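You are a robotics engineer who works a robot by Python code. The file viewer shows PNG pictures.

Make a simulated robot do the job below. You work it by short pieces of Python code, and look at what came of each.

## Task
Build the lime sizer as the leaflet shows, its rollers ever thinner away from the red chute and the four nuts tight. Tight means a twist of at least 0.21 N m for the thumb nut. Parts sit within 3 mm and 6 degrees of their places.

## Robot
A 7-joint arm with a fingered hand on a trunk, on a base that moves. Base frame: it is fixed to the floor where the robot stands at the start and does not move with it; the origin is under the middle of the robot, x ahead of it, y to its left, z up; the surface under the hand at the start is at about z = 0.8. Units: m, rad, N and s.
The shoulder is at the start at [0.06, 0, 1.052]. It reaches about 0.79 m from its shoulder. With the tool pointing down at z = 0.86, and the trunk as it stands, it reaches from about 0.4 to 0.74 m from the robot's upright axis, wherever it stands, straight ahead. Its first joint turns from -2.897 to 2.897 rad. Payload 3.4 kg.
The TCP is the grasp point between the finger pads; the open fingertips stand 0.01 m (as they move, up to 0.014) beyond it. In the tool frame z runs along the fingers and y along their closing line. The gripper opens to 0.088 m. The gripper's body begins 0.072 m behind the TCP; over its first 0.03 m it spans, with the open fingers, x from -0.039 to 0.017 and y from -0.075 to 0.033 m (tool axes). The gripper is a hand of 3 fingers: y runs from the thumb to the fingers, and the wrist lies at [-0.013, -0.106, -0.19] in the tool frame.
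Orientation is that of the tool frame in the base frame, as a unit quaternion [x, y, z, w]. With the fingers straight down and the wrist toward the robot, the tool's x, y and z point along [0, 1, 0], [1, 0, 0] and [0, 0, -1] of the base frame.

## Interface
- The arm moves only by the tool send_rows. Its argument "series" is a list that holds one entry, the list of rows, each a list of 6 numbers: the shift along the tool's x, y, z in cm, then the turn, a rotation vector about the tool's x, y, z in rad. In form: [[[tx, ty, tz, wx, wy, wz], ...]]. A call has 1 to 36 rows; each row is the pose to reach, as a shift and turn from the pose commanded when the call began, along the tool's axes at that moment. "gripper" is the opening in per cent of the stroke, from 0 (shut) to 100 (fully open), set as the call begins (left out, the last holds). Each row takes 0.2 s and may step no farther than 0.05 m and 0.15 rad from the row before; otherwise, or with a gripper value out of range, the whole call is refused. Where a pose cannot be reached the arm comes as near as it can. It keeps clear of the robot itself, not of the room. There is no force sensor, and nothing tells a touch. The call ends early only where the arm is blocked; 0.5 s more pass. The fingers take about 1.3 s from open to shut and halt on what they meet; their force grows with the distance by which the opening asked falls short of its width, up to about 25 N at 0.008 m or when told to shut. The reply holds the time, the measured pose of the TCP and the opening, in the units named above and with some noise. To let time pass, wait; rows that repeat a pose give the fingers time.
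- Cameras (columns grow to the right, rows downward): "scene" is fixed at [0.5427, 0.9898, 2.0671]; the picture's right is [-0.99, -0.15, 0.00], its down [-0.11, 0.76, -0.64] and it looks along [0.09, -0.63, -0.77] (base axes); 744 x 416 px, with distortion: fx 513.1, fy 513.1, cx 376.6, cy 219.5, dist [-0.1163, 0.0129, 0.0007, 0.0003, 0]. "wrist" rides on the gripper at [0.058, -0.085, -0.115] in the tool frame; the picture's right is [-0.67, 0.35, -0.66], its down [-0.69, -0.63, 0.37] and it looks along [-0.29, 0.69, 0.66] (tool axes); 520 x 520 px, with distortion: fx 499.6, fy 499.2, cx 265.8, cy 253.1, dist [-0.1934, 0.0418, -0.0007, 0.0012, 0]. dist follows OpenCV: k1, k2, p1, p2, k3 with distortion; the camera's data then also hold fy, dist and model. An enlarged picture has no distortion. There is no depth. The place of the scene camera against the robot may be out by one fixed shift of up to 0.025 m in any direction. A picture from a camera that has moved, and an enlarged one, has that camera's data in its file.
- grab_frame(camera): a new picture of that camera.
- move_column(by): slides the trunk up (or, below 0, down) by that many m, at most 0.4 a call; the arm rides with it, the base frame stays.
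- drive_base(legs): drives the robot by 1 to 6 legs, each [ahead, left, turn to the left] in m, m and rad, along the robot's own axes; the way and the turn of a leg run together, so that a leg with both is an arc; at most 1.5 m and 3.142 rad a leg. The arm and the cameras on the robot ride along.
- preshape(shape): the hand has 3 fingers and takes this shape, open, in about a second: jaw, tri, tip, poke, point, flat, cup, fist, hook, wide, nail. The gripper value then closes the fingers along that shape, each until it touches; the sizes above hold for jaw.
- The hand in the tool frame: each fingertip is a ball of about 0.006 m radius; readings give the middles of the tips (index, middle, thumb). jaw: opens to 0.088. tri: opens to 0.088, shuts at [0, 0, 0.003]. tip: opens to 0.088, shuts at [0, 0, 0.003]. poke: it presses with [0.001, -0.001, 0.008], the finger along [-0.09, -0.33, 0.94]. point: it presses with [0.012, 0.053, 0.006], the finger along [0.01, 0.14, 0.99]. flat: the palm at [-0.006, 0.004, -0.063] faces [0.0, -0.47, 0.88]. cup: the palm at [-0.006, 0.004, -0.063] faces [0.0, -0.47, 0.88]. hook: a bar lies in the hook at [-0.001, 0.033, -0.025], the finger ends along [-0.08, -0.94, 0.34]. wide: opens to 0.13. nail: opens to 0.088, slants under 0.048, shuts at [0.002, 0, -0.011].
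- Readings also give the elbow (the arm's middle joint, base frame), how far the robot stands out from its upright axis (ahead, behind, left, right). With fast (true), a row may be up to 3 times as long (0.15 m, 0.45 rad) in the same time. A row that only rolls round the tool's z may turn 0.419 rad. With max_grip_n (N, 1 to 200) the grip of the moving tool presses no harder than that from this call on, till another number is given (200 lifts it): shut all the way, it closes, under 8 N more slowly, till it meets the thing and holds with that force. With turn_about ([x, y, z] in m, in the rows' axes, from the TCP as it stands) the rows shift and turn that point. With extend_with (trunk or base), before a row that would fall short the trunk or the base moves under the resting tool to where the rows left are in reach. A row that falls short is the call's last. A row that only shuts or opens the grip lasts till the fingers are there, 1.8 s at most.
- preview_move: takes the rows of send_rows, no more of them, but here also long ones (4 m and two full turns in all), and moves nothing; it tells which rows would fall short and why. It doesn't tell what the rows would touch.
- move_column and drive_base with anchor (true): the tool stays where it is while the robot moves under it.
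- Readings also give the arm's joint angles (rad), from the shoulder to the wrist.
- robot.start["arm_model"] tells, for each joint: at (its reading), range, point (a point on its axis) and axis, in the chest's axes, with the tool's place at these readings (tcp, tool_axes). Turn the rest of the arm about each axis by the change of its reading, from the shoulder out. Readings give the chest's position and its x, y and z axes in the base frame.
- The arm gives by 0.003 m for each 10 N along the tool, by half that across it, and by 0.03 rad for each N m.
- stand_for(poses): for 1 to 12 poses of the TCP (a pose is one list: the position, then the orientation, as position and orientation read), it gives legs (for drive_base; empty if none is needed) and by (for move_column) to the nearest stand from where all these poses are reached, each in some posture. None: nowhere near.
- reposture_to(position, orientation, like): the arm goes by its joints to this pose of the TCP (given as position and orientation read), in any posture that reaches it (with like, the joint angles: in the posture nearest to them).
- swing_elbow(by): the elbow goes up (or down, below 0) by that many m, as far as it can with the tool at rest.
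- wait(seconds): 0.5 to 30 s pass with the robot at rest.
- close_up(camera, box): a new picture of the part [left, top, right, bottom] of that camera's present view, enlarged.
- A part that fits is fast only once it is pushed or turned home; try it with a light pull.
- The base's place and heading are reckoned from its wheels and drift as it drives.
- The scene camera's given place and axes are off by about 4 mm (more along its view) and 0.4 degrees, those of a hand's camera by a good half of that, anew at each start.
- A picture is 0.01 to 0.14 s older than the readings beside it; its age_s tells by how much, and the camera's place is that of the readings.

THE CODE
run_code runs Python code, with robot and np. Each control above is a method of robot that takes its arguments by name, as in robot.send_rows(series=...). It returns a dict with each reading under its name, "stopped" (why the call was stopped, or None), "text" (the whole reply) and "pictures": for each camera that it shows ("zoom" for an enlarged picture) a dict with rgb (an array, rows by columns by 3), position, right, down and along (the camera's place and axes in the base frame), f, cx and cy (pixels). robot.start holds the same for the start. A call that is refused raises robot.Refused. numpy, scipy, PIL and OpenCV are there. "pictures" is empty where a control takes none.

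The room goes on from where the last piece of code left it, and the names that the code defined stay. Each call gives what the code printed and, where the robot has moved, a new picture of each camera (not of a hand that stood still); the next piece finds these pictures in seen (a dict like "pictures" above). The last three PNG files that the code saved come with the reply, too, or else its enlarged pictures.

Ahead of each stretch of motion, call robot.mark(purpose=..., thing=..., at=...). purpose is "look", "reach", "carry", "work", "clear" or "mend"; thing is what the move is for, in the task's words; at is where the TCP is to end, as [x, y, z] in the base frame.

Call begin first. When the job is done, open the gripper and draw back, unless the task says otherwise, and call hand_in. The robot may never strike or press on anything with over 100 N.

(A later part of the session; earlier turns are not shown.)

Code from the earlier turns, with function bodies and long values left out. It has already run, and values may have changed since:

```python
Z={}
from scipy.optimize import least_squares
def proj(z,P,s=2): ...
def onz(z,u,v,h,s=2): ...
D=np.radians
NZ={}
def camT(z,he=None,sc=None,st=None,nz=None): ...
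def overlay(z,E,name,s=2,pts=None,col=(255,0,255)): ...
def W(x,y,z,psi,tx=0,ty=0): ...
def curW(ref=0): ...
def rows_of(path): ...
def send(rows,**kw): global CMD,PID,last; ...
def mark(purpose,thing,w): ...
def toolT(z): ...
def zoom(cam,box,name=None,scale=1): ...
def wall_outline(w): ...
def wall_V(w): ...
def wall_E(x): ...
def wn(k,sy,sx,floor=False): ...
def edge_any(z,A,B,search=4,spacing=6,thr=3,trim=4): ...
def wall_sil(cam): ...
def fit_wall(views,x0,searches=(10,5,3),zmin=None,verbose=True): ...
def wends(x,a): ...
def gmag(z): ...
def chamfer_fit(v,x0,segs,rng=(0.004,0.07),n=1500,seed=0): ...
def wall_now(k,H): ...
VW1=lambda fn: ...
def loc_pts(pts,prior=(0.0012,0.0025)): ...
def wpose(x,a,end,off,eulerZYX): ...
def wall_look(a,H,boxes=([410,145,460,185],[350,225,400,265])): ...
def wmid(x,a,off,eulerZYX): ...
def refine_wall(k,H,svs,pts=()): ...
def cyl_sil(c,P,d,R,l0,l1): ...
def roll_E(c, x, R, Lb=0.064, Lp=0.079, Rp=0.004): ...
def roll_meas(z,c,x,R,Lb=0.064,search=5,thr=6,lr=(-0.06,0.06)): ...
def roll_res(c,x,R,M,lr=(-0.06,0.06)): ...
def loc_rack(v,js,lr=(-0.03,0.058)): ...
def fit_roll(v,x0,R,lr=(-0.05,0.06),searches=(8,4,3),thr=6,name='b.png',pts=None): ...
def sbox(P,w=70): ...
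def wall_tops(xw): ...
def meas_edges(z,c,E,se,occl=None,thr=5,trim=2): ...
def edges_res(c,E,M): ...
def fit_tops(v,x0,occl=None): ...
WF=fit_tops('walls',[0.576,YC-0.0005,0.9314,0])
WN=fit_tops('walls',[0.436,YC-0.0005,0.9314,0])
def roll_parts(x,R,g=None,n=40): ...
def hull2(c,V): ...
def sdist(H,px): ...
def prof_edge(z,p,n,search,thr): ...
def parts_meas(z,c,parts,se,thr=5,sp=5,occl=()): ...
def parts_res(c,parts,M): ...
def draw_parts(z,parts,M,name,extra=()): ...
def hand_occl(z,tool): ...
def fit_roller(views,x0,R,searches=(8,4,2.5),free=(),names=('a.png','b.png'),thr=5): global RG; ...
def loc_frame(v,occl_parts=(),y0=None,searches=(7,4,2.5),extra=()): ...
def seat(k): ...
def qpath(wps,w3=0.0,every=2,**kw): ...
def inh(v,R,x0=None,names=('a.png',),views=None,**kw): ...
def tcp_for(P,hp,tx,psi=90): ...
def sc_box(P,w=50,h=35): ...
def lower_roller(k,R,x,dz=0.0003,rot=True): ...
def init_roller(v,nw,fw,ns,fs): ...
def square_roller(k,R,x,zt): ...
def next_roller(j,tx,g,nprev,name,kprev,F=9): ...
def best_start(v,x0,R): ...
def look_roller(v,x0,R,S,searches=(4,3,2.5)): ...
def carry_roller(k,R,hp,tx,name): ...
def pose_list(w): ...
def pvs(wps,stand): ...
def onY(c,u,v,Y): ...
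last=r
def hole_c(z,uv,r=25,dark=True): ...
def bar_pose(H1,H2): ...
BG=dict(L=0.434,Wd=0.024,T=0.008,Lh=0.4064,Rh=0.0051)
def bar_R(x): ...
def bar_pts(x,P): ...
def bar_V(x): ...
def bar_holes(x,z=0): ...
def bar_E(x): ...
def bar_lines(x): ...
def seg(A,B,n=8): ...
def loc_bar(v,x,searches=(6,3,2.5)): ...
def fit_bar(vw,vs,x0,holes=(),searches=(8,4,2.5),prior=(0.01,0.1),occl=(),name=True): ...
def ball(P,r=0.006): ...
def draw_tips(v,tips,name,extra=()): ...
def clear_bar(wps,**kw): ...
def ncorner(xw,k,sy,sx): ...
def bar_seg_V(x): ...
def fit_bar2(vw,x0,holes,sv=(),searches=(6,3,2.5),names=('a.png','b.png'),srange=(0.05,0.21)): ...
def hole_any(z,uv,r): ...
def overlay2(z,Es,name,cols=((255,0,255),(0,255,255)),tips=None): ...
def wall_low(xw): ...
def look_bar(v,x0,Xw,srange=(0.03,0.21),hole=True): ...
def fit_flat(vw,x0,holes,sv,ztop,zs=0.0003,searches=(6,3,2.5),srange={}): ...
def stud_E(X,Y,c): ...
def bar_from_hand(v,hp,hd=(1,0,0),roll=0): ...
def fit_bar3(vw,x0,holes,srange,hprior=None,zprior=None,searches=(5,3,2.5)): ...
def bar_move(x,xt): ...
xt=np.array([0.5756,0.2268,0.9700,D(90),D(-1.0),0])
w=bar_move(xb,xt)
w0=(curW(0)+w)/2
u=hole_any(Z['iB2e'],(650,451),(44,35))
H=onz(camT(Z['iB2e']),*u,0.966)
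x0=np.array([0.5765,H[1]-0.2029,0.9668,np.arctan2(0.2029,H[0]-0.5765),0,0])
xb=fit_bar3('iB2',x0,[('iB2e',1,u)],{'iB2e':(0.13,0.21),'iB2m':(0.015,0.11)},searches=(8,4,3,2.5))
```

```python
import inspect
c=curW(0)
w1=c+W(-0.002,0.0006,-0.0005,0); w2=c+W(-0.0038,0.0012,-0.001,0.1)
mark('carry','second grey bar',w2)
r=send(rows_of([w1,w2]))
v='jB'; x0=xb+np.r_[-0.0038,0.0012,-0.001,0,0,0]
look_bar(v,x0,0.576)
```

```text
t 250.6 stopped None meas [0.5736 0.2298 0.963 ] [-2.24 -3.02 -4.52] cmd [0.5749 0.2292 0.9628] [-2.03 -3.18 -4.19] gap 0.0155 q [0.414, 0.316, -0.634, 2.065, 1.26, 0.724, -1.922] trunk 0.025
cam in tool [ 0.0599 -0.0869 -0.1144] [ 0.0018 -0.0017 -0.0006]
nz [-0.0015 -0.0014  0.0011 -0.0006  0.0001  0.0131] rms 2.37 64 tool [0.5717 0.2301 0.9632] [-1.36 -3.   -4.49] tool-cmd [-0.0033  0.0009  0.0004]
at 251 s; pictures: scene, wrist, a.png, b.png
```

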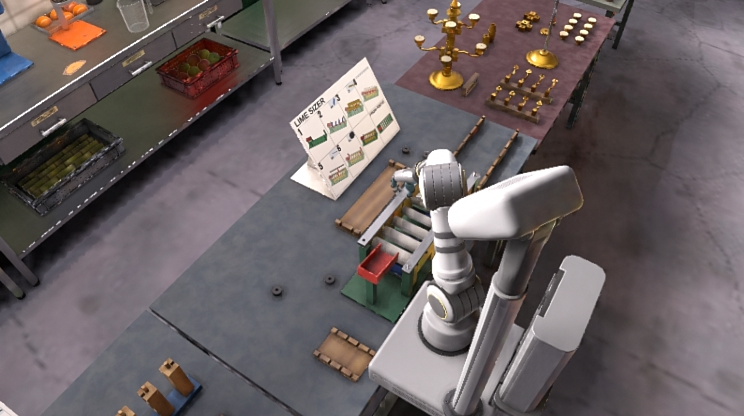

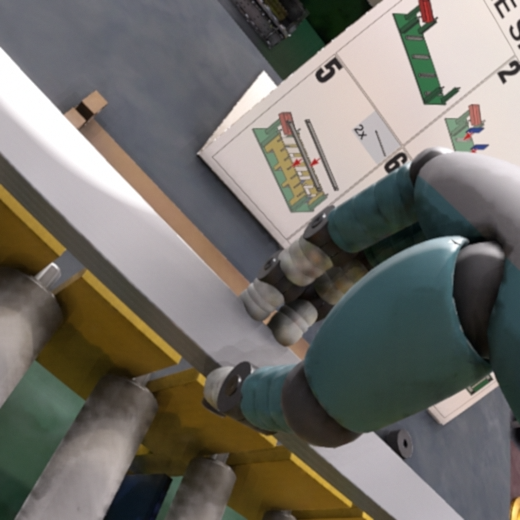

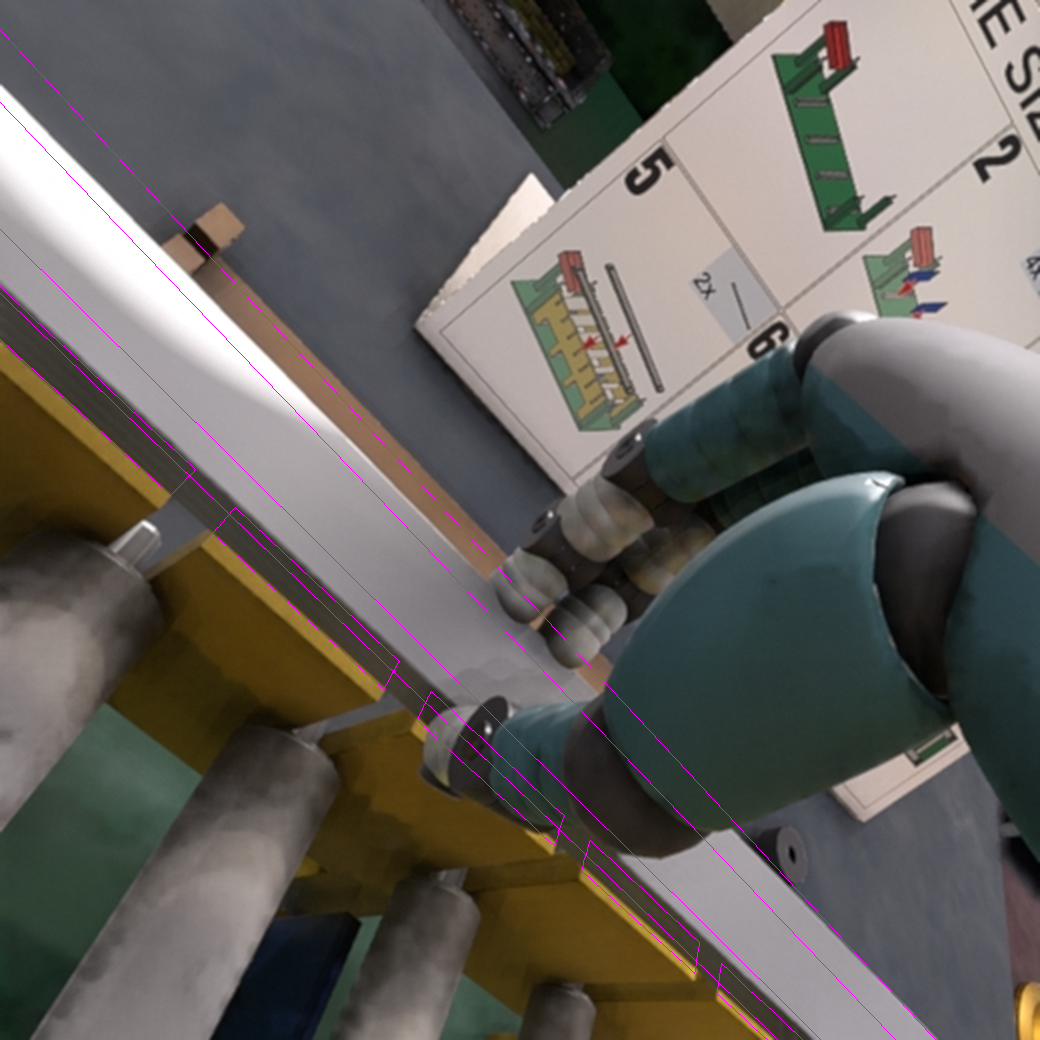

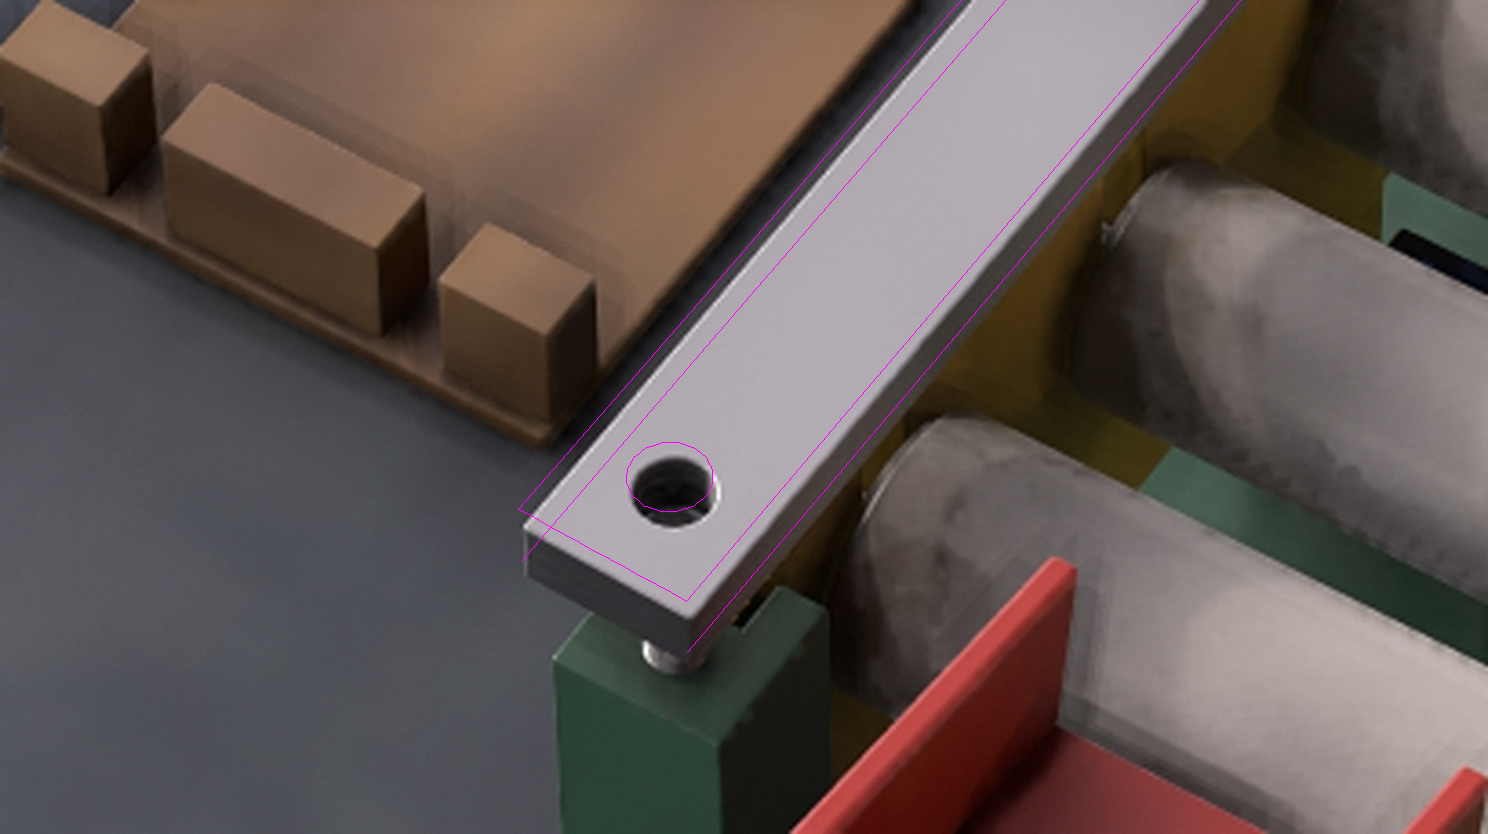

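```python
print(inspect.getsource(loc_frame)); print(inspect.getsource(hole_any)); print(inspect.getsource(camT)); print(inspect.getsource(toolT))
print(NZ.get(Z['jB'].get('pid')) if isinstance(NZ,dict) else None, Z['jB'].keys())
u=hole_any(Z['jBe'],(674,492),(44,35)); print(u)
for zz in (0.966,0.964,0.962,0.960): print(zz,onz(camT(Z['jBe']),u,zz))
```

```text
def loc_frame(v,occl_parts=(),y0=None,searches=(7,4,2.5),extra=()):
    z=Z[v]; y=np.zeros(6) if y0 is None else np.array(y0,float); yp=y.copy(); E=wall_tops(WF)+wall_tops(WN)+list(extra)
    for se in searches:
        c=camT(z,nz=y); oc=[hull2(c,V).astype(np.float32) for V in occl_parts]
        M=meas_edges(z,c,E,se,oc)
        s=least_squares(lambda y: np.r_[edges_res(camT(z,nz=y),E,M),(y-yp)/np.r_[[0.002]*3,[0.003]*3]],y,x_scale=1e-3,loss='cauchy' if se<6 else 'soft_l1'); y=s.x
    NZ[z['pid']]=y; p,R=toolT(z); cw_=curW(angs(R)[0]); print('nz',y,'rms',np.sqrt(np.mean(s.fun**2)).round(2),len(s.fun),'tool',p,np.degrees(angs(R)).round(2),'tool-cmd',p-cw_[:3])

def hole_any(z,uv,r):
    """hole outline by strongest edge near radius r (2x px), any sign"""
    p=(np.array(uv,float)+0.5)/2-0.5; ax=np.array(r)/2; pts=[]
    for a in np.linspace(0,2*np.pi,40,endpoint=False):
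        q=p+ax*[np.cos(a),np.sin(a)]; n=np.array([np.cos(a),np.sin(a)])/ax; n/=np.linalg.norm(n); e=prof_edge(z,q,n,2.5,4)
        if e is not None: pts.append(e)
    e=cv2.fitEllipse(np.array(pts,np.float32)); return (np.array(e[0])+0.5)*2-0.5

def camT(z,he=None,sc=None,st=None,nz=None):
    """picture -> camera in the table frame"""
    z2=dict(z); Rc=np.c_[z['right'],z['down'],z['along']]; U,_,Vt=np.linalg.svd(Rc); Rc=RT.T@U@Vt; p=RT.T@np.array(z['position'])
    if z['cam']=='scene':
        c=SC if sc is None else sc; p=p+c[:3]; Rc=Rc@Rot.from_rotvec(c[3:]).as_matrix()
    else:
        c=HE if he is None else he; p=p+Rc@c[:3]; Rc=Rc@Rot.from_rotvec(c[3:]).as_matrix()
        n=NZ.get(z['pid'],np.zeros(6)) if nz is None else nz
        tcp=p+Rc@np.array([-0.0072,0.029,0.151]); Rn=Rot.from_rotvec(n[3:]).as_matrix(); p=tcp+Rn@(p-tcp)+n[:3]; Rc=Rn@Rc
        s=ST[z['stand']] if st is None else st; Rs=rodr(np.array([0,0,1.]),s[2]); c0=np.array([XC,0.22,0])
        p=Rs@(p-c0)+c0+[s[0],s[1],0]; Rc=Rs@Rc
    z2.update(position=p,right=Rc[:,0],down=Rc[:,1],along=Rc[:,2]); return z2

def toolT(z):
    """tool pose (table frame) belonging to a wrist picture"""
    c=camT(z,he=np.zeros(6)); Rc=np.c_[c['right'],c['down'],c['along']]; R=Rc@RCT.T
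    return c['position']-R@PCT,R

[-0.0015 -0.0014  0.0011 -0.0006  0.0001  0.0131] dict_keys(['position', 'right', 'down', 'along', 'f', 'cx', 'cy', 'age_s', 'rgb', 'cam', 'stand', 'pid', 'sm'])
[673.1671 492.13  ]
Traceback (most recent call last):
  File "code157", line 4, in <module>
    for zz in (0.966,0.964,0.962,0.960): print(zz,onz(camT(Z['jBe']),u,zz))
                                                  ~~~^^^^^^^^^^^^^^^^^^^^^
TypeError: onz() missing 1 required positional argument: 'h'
at 251 s; pictures: none, as the robot has not moved
```

```python
for zz in (0.966,0.964,0.962,0.960): print(zz,onz(camT(Z['jBe']),*u,zz))
x0=np.array([0.572,0.2266,0.9645,D(89),-0.008,-0.008])
V=bar_seg_V(x0+np.r_[0,0,-0.002,0,0,0])+bar_seg_V(x0+np.r_[-0.004,0,-0.003,0,0,0])
loc_frame('jB',V,searches=(6,3,2.5))
xb=fit_bar3('jB',x0,[('jBe',1,u)],{'jBe':(0.13,0.21),'jBm':(0.015,0.11)},searches=(9,5,3,2.5))
```

```text
0.966 [0.5743 0.4311 0.966 ]
0.964 [0.5752 0.4298 0.964 ]
0.962 [0.576  0.4286 0.962 ]
0.96 [0.5769 0.4273 0.96  ]
nz [0. 0. 0. 0. 0. 0.] rms 0.0 6 tool [0.5731 0.2315 0.9622] [-2.12 -3.   -4.45] tool-cmd [-0.0018  0.0023 -0.0007]
bar [0.5735 0.2218 0.9605] [88.47 -1.42 -2.96] rms 0.31 sd [0.0002 0.0003 0.0003 0.0018 0.0026 0.0058] in hand [-0.0095  0.0006  0.0024] [ 0.9985 -0.0095 -0.0534]
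[[0.5789 0.4245 0.9555]
 [0.5681 0.019  0.9655]]
at 251 s; pictures: a.png, b.png, c.png
```

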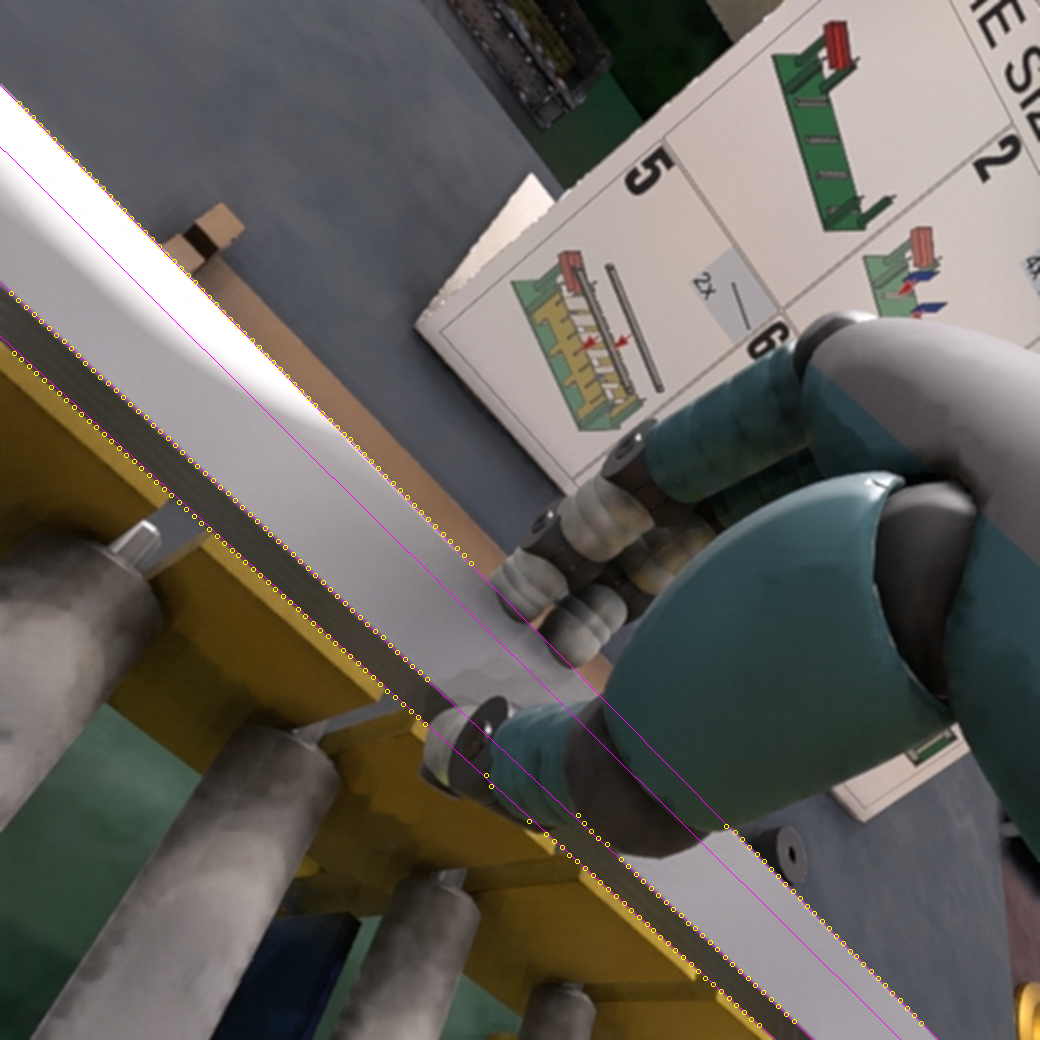

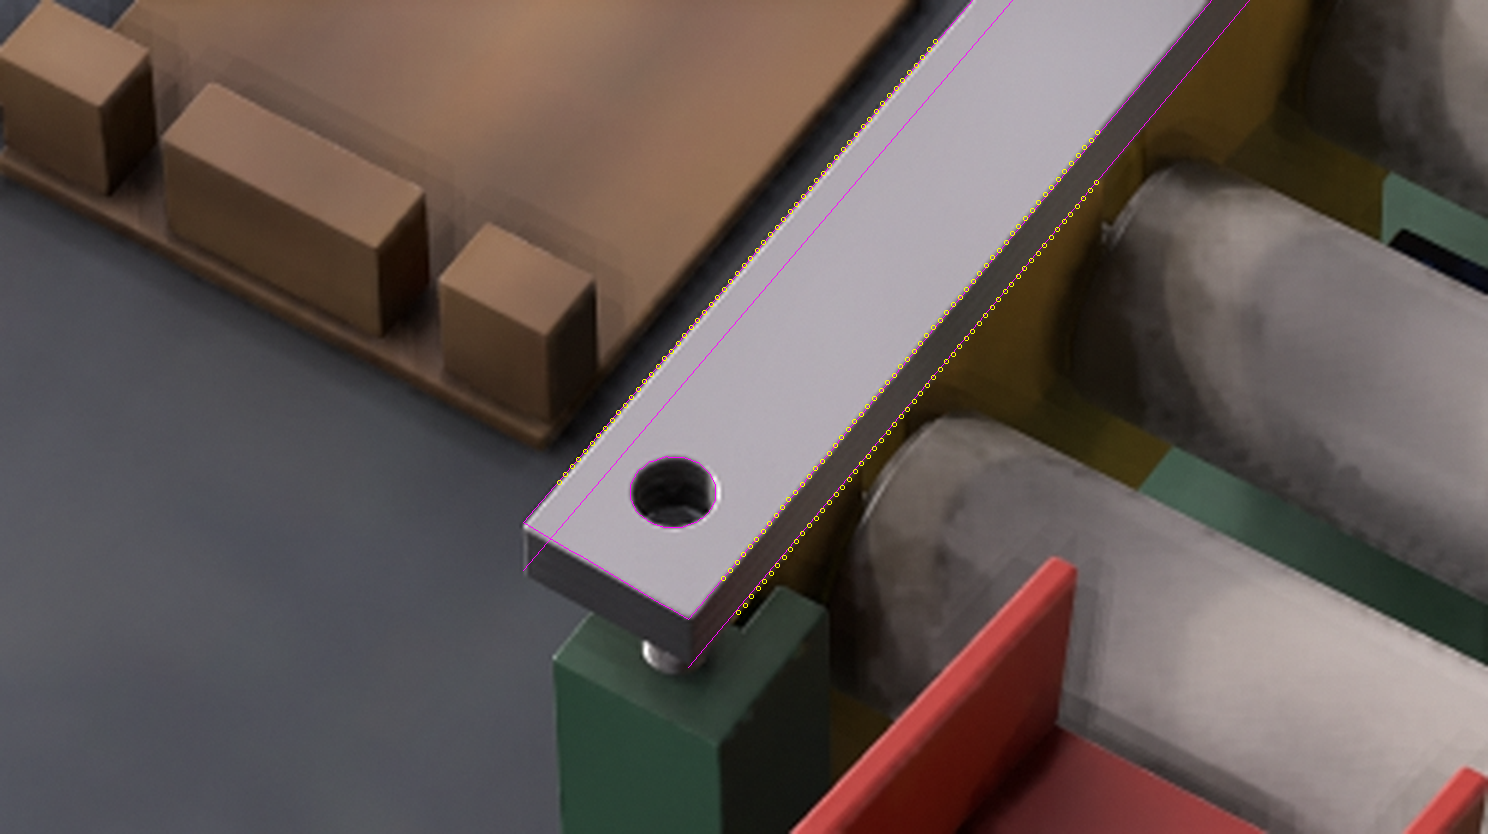

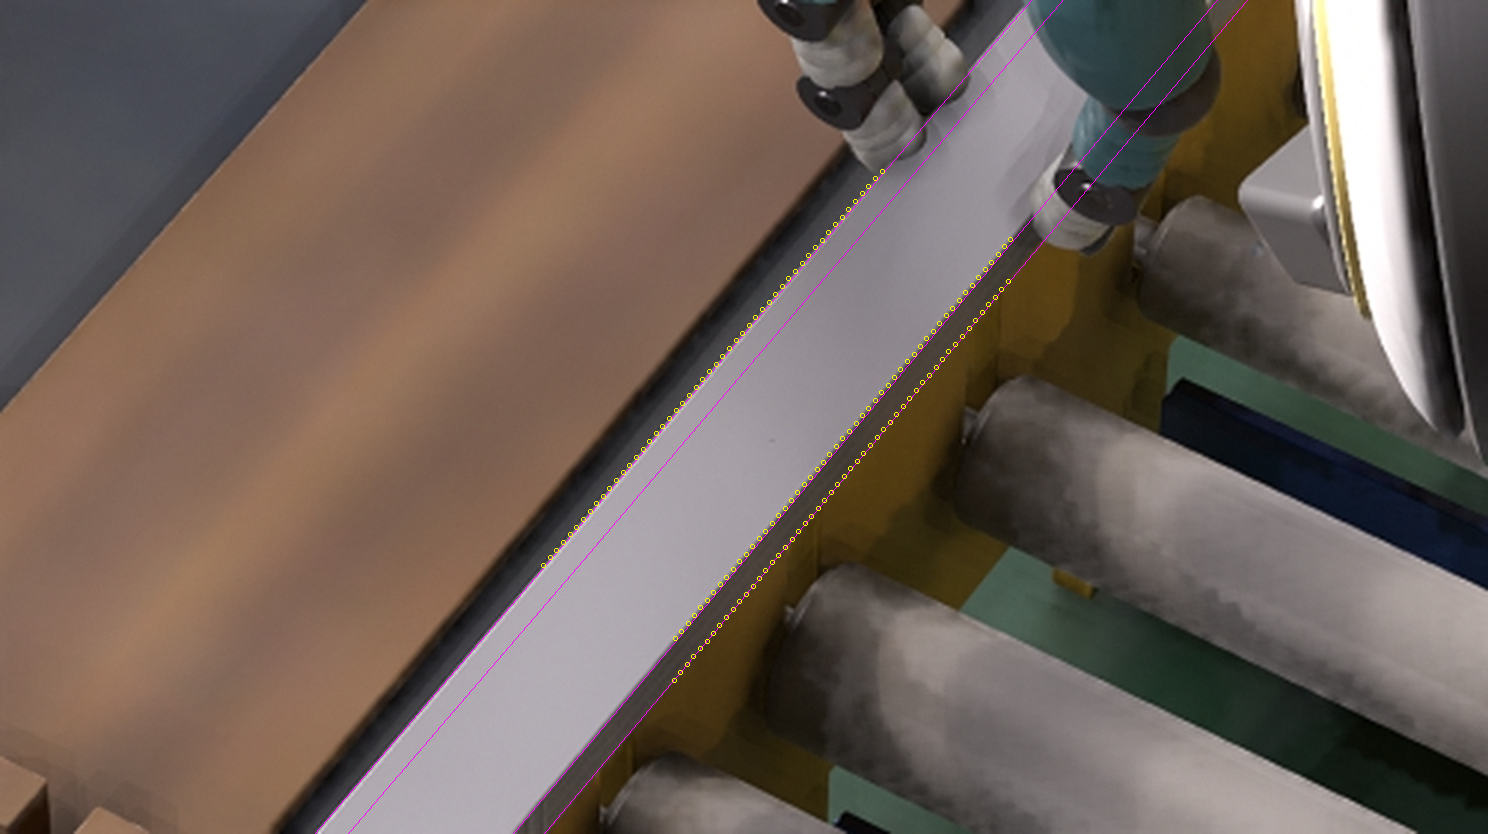

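```python
def fit_bar_sc(x0,holes,srange,zprior,searches=(5,3,2.5),xy=None):
    x0=np.array(x0,float); x=x0.copy()
    def Es(y,v): a,b_=srange[v]; return [tuple(bar_pts(y,np.array([[a,b*BG['Wd']/2,zz],[b_,b*BG['Wd']/2,zz]]))) for b,zz in((1,0),(-1,0),(1,-BG['T']))]
    for se in searches:
        MS={v:meas_edges(Z[v],camT(Z[v]),Es(x,v),se,thr=6) for v in srange}
        def f(y):
            H=bar_holes(y); r=[edges_res(camT(Z[v]),Es(y,v),m)*min(1,2500/Z[v]['f']) for v,m in MS.items()]+[(proj(camT(Z[v]),H[0 if s>0 else 1])[0]-uv)/(0.5*Z[v]['f']/2000) for v,s,uv in holes]+[(y-x0)/np.r_[[0.01]*3,[0.1]*2,0.03]]
            r.append((H[:,2]-zprior[0])/zprior[1])
            if xy is not None: r.append((H[0,:2]-xy)/0.0004)
            return np.concatenate(r)
        s=least_squares(f,x,x_scale=1e-3,loss='soft_l1'); x=s.x
    print('bar',x[:3],np.degrees(x[3:]).round(2),'rms',np.sqrt(np.mean(s.fun**2)).round(2)); print(bar_holes(x))
    return x
xs=fit_bar_sc(xb,[('jBe',1,u)],{'jBe':(0.13,0.21),'jBm':(0.015,0.11)},(np.array([0.9625,0.966]),np.array([0.003,0.0003])),xy=np.array([0.576,0.4293]))
overlay(Z['jB'],bar_E(xs)+wall_tops(WF)+wall_tops(WN),'a.png',pts=proj(camT(Z['jB']),np.array([[0.6637,-0.0968,0.8215]])))
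```

```text
bar [0.5724 0.2262 0.9644] [89.08 -0.46 -1.32] rms 0.09
[[0.5757 0.4291 0.9628]
 [0.5692 0.0234 0.966 ]]
at 251 s; pictures: a.png
```

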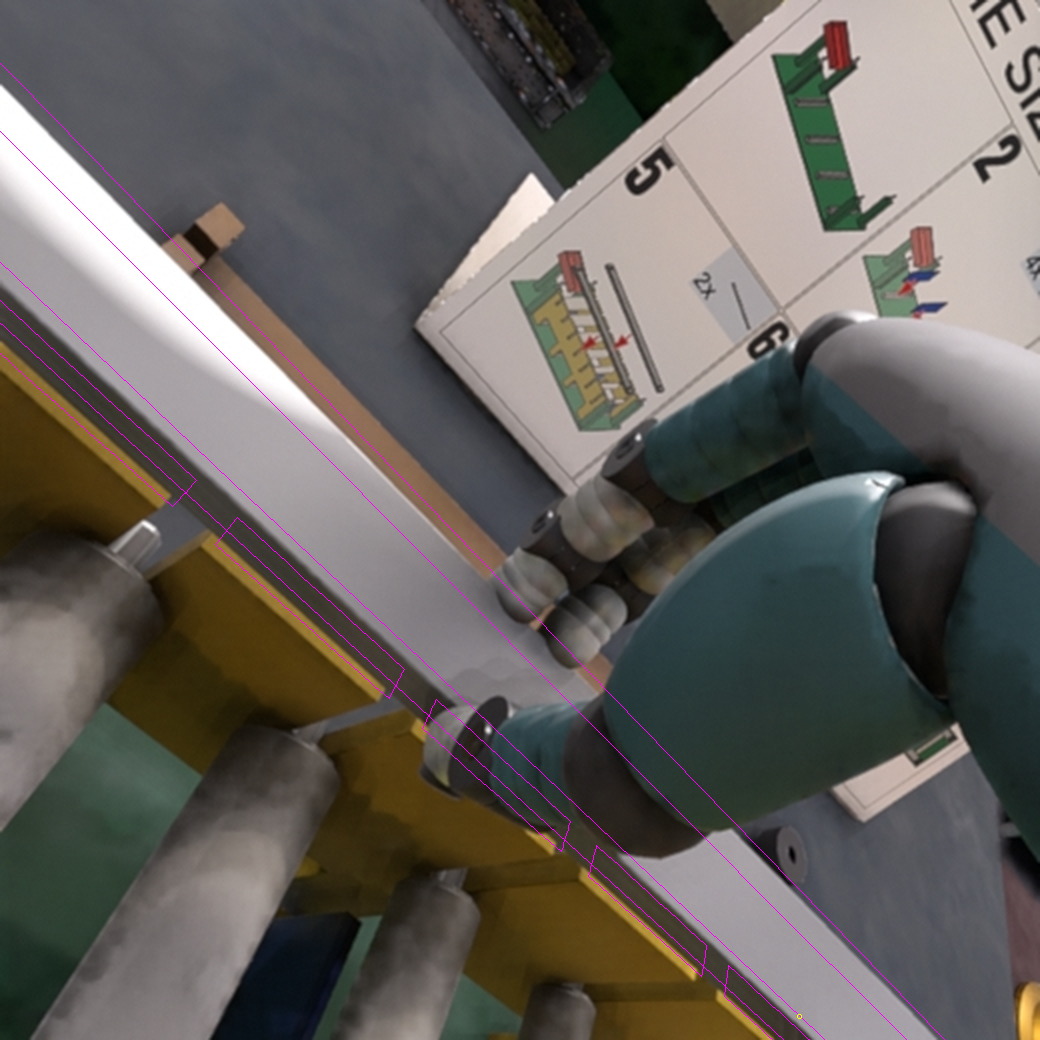

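```python
c=curW(0)
w1=c+W(0.002,0,-0.0005,0.6,0,0.3); w2=c+W(0.0040,0,-0.0013,1.2,0,0.6)
mark('carry','second grey bar',w2)
r=send(rows_of([w1,w2]))
v='kB'; x0=xs+np.r_[0.0034,0,-0.001,D(0.9),0,0]
Z[v]=zoom('wrist',[0,0,520,520]); Z[v+'e']=zoom('scene',sc_box([0.576,0.41,0.955],25,18)); Z[v+'m']=zoom('scene',sc_box([0.576,0.29,0.96],30,22))
overlay(Z[v],bar_E(x0)+wall_tops(WF)+wall_tops(WN),'a.png'); overlay(Z[v+'e'],bar_E(x0),'b.png'); overlay(Z[v+'m'],bar_E(x0),'c.png')
```

```text
t 251.3 stopped None meas [0.5788 0.2302 0.962 ] [-0.84 -3.1  -3.69] cmd [0.5789 0.2292 0.9615] [-0.83 -3.18 -3.59] gap 0.0155 q [0.424, 0.342, -0.625, 2.037, 1.262, 0.759, -1.927] trunk 0.025
cam in tool [ 0.0588 -0.0856 -0.1144] [ 0.0054  0.0021 -0.0017]
at 251 s; pictures: scene, wrist, a.png, b.png, c.png
```

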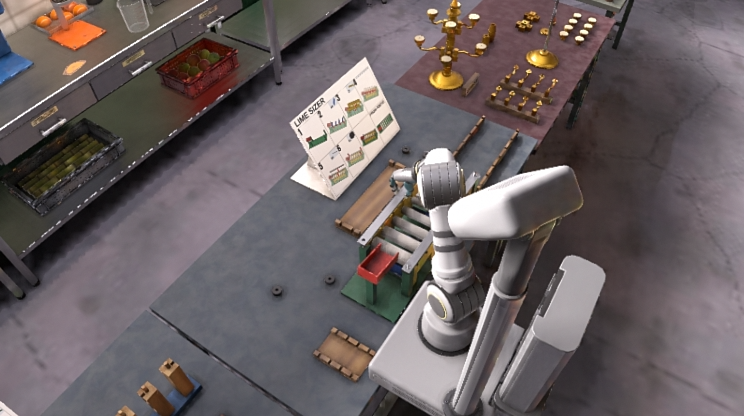

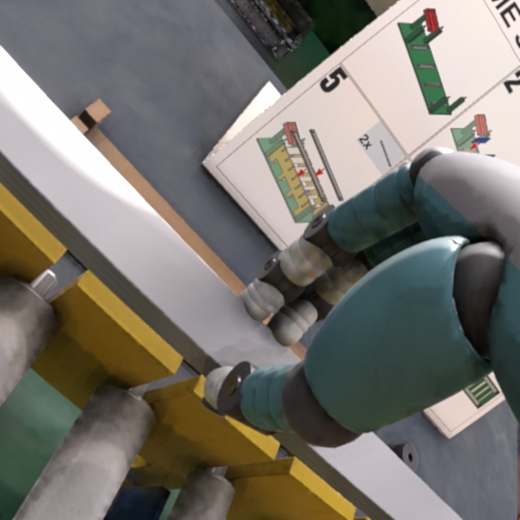

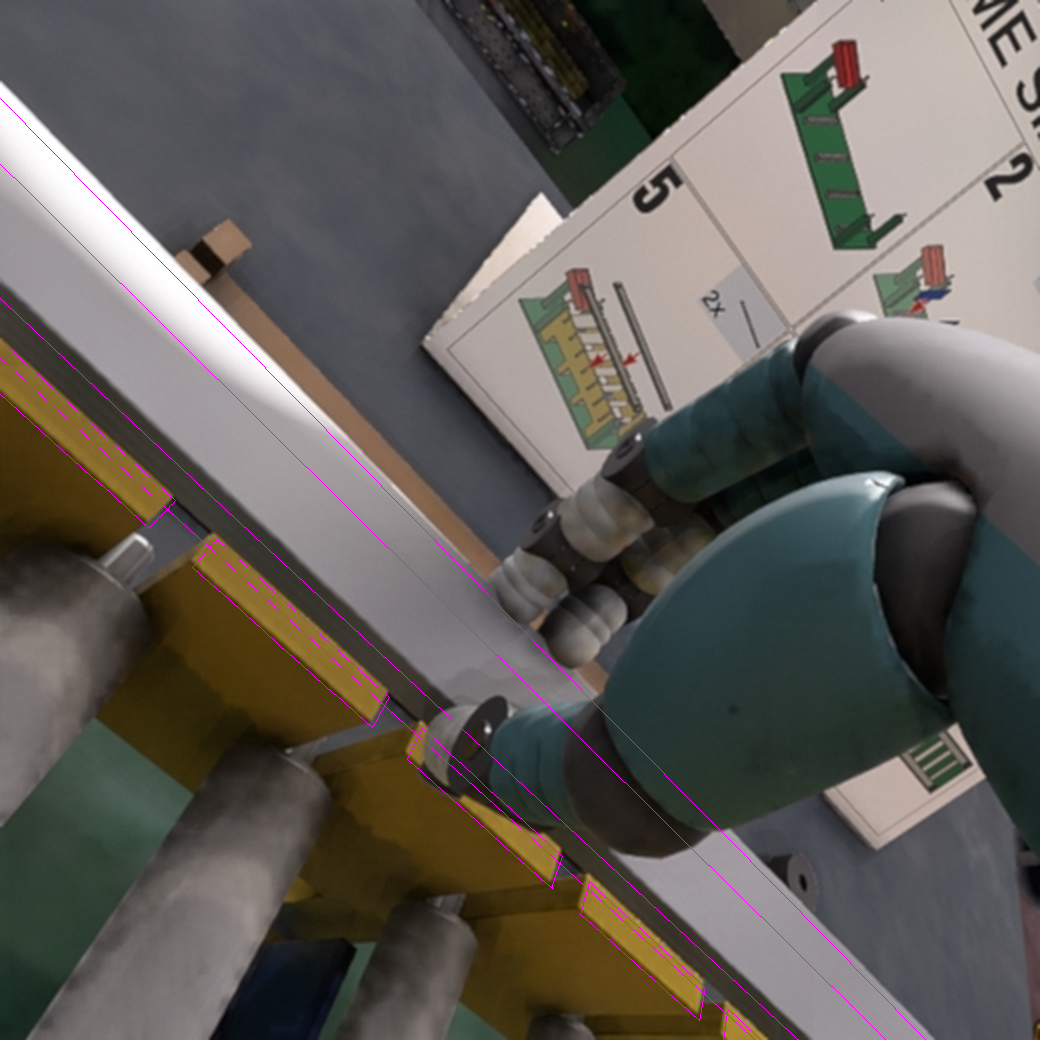

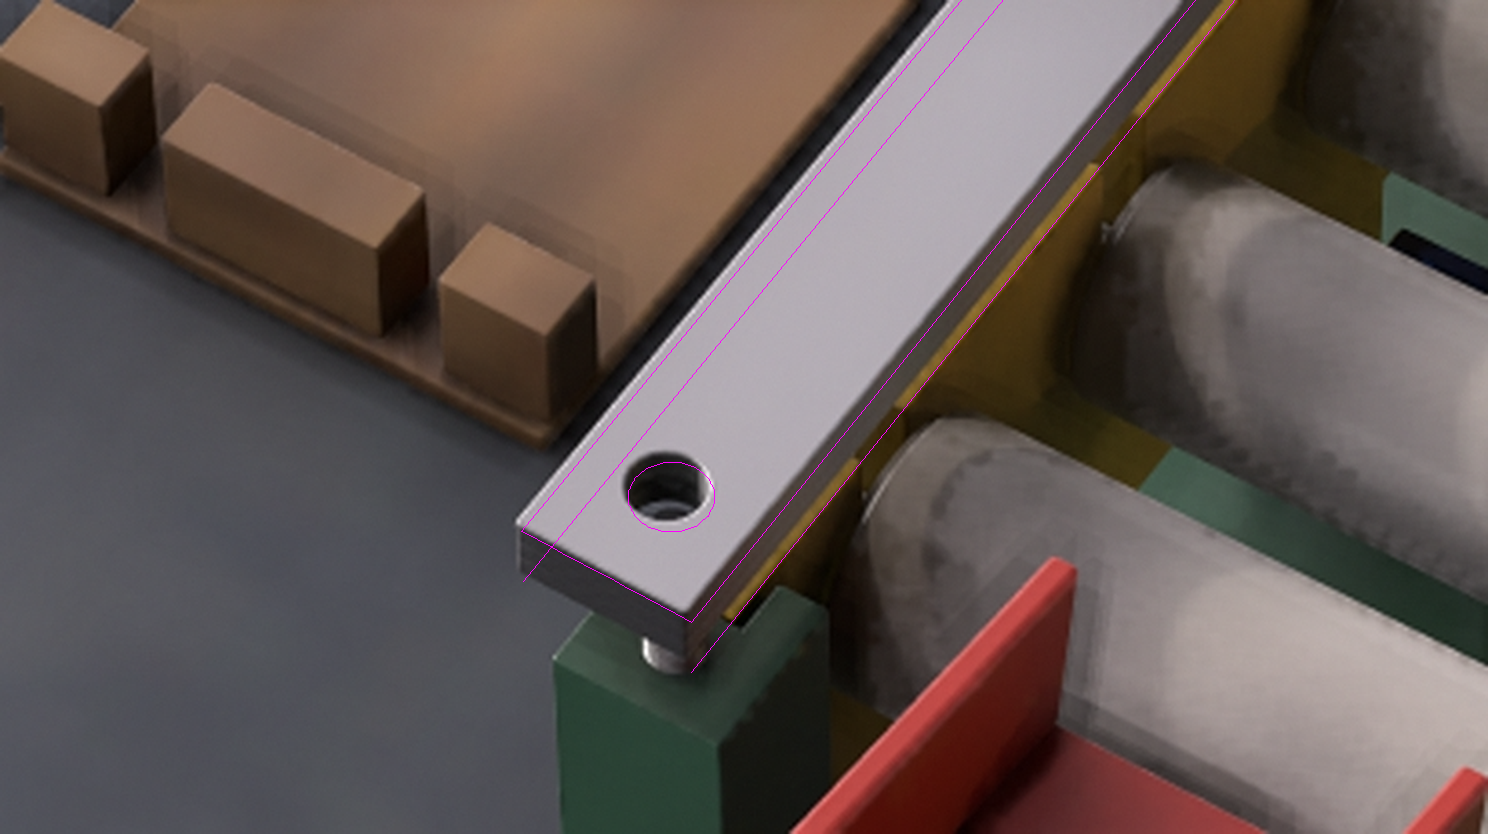

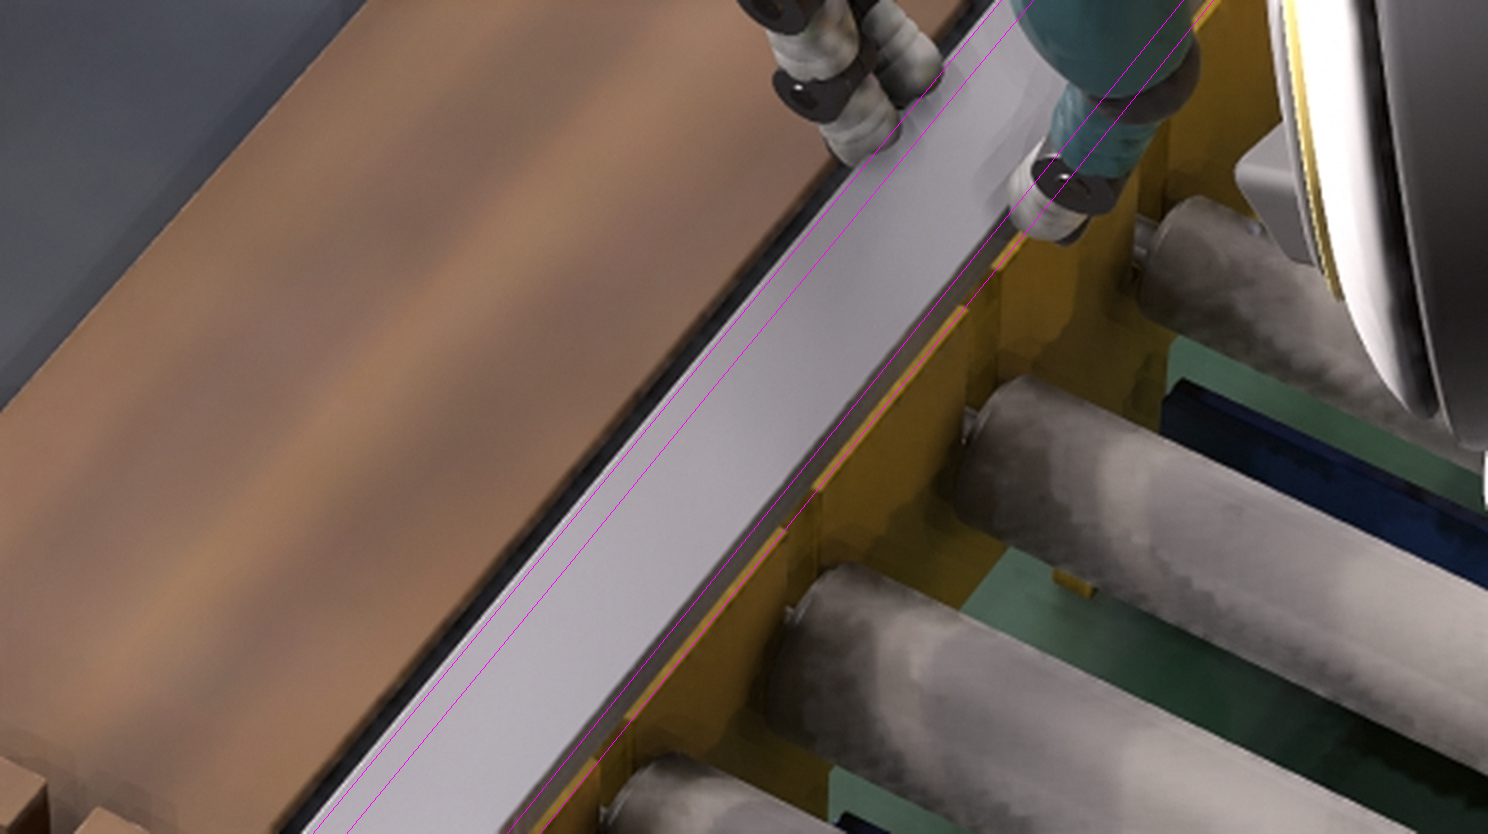

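```python
u=hole_any(Z['kBe'],(668,486),(44,35)); print(u)
for zz in (0.966,0.964,0.962): print(zz,onz(camT(Z['kBe']),*u,zz))
loc_frame('kB',bar_seg_V(x0+np.r_[0.001,0,0,0,0,0]),searches=(5,3,2.5))
xb=fit_bar3('kB',x0+np.r_[0.001,0,0,0,0,0],[('kBe',1,u)],{'kBe':(0.13,0.21),'kBm':(0.015,0.11)},searches=(7,5,3,2.5))
xs=fit_bar_sc(xb,[('kBe',1,u)],{'kBe':(0.13,0.21),'kBm':(0.015,0.11)},(np.array([0.9635,0.9635]),np.array([0.003,0.001])),xy=np.array([0.5763,0.4293]))
xs=fit_bar_sc(xb,[('kBe',1,u)],{'kBe':(0.13,0.21),'kBm':(0.015,0.11)},(np.array([0.9635,0.966]),np.array([0.003,0.0003])),xy=np.array([0.5763,0.4293]))
```

```text
[665.1638 485.946 ]
0.966 [0.5756 0.4308 0.966 ]
0.964 [0.5765 0.4296 0.964 ]
0.962 [0.5773 0.4283 0.962 ]
nz [-0.0011 -0.001   0.0003  0.0006  0.     -0.0015] rms 0.36 90 tool [0.5792 0.2298 0.9622] [-0.7  -3.35 -3.7 ] tool-cmd [0.0002 0.0007 0.0007]
bar [0.5769 0.2259 0.9639] [89.98 -0.33 -1.37] rms 0.18 sd [0.0002 0.0003 0.0003 0.0017 0.0023 0.0053] in hand [-0.0041 -0.0021 -0.0016] [ 0.9982 -0.0103 -0.0595]
[[0.577  0.4288 0.9627]
 [0.5768 0.023  0.9651]]
bar [0.5768 0.2265 0.9637] [90.09  0.05 -1.45] rms 0.05
[[0.5765 0.4294 0.9638]
 [0.5771 0.0236 0.9635]]
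bar [0.5763 0.2265 0.9649] [89.93 -0.3  -1.42] rms 0.05
[[0.5765 0.4294 0.9638]
 [0.576  0.0236 0.966 ]]
at 251 s; pictures: a.png, b.png, c.png
```

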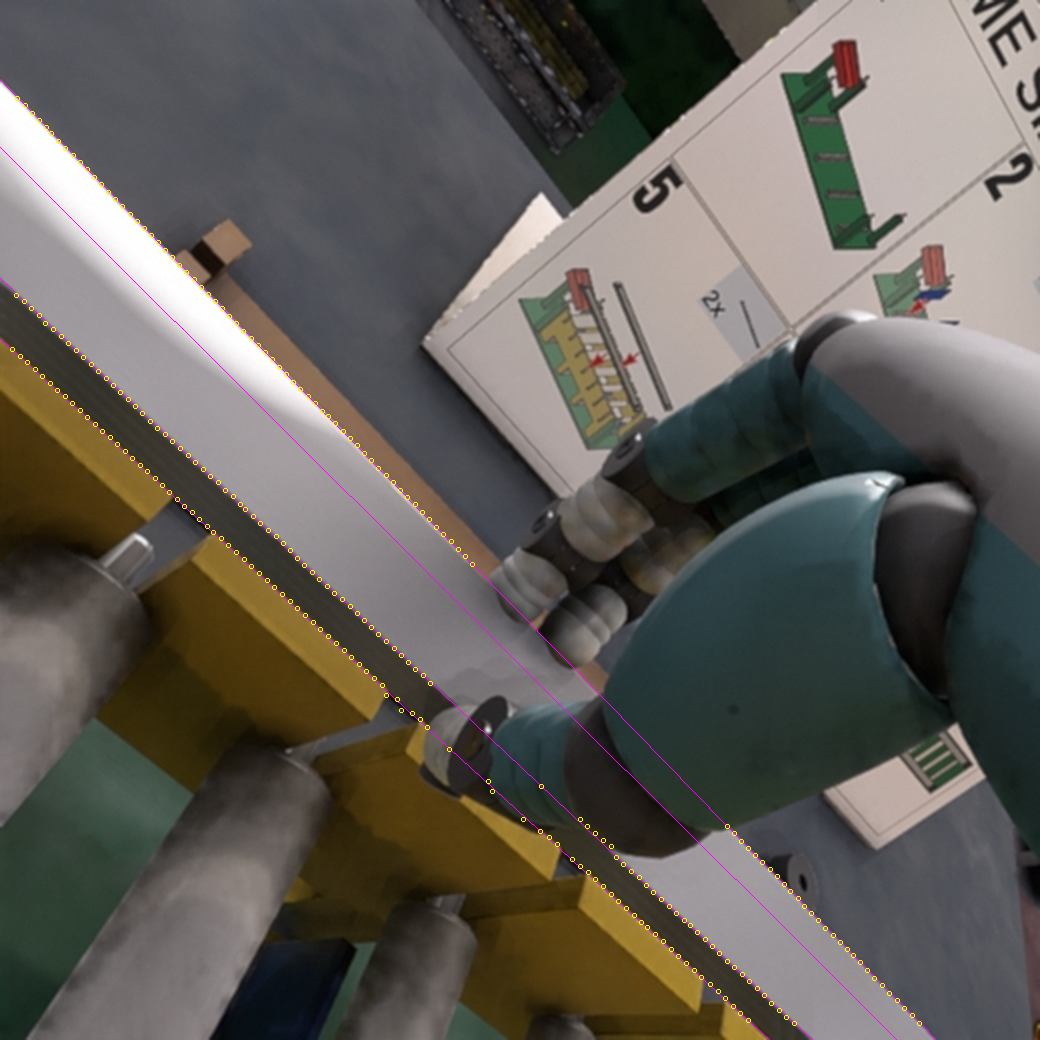

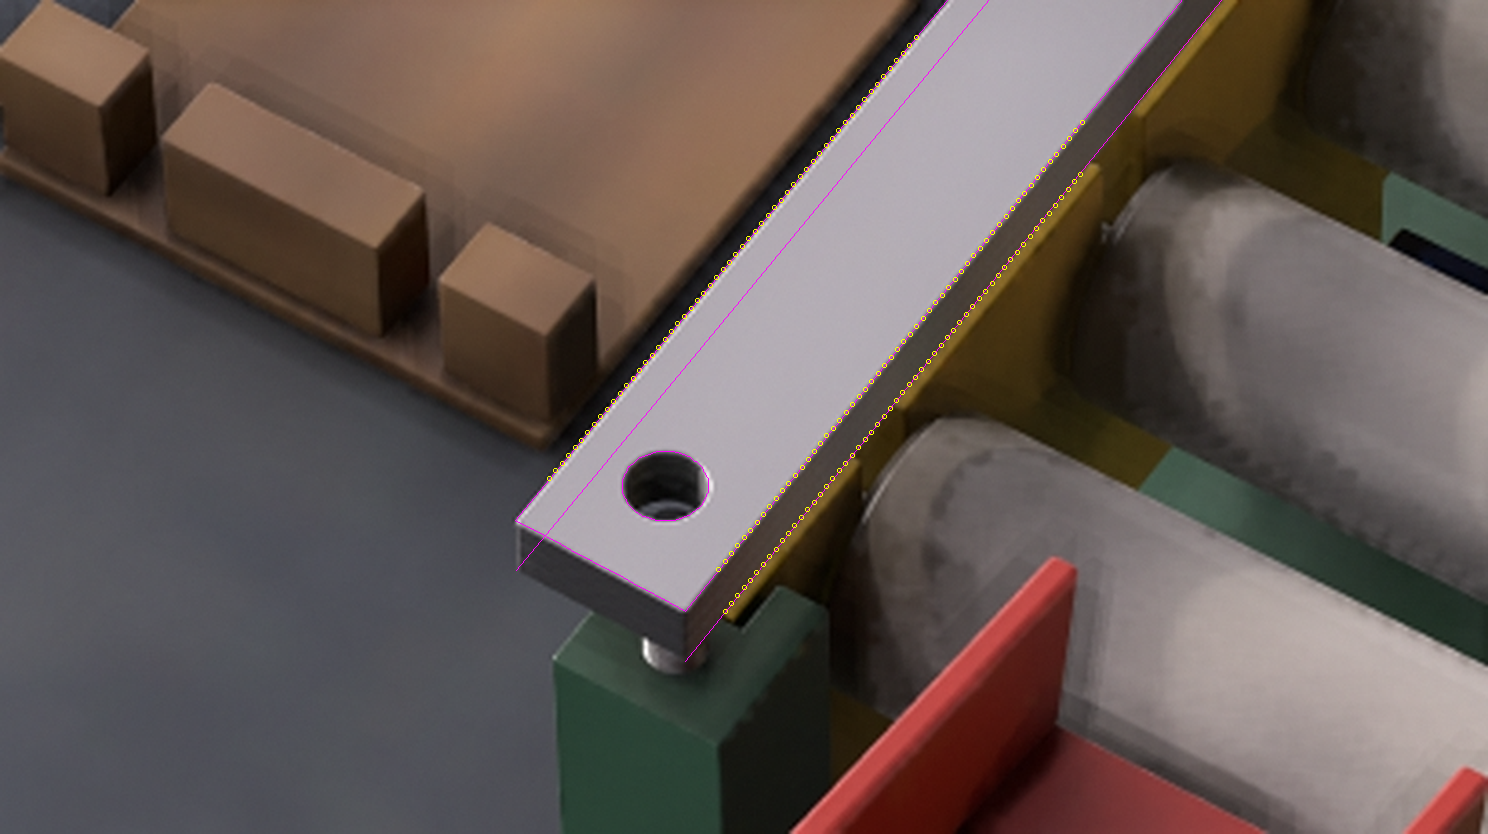

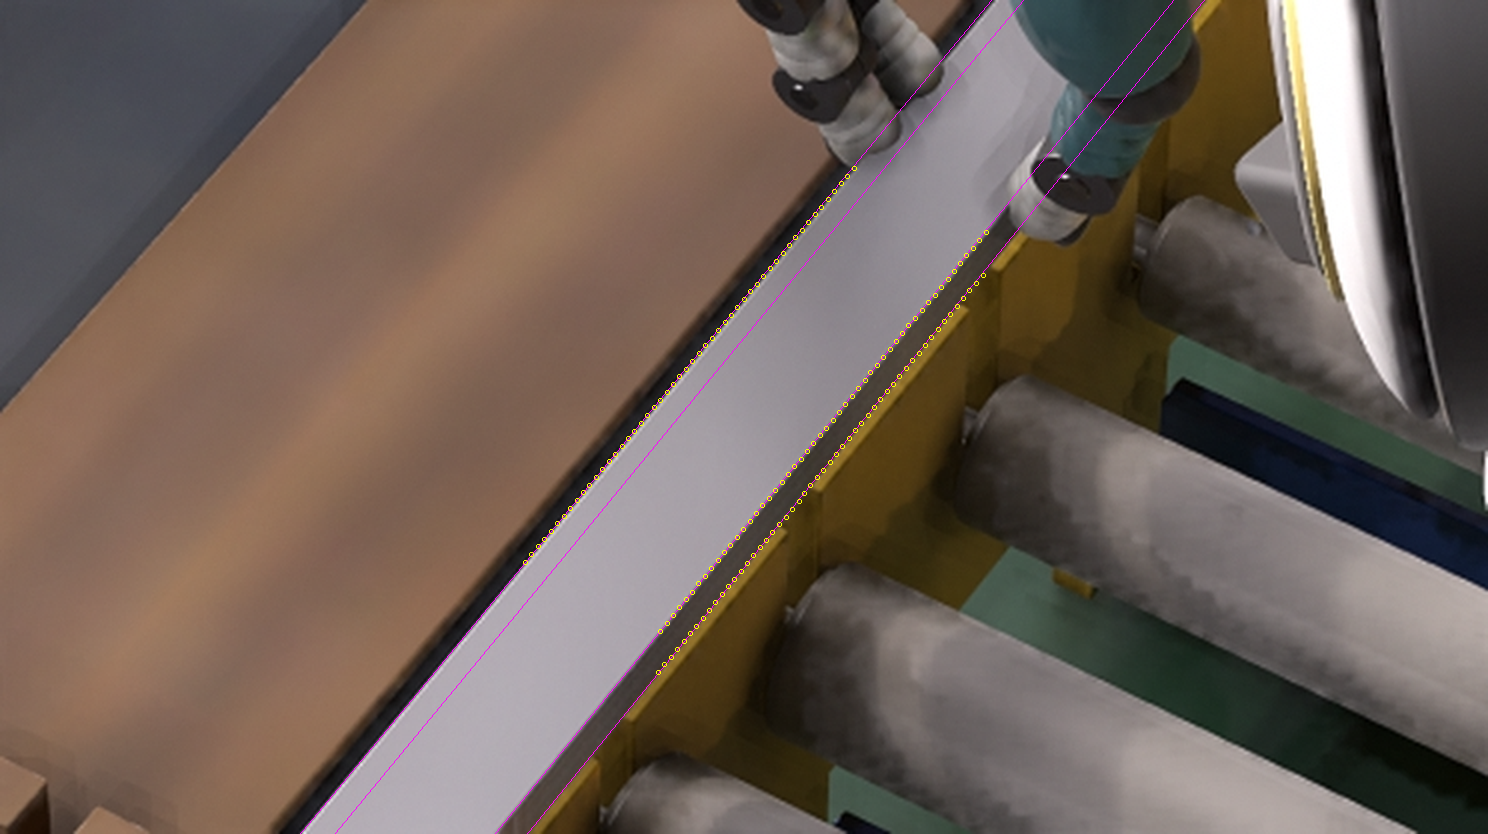

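```python
c=curW(0)
ws=[c+W(-0.0002,0,-0.002,0,0,0.15),c+W(-0.0005,0,-0.005,0,0,0.3),c+W(-0.0006,0,-0.008,0,0,0.35)]
mark('carry','second grey bar',W(0.5783,0.2292,0.938,0))
r=send(rows_of(ws))
v='lB'; x0=np.array([0.5763,0.2264,0.9558,D(90),0,D(-1.3)])
Z[v]=zoom('wrist',[0,0,520,520]); Z[v+'e']=zoom('scene',sc_box([0.576,0.41,0.955],25,18)); Z[v+'m']=zoom('scene',sc_box([0.576,0.29,0.96],30,22))
overlay(Z[v],bar_E(x0)+wall_tops(WF)+wall_tops(WN),'a.png'); overlay(Z[v+'e'],bar_E(x0),'b.png'); overlay(Z[v+'m'],bar_E(x0),'c.png')
```

```text
t 252.3 stopped None meas [0.5776 0.2286 0.9544] [-0.91 -2.93 -3.31] cmd [0.5783 0.2292 0.9535] [-0.83 -3.18 -3.24] gap 0.0155 q [0.438, 0.365, -0.616, 2.035, 1.285, 0.763, -1.948] trunk 0.025
cam in tool [ 0.0593 -0.086  -0.114 ] [ 0.0037  0.0001 -0.003 ]
at 252 s; pictures: scene, wrist, a.png, b.png, c.png
```

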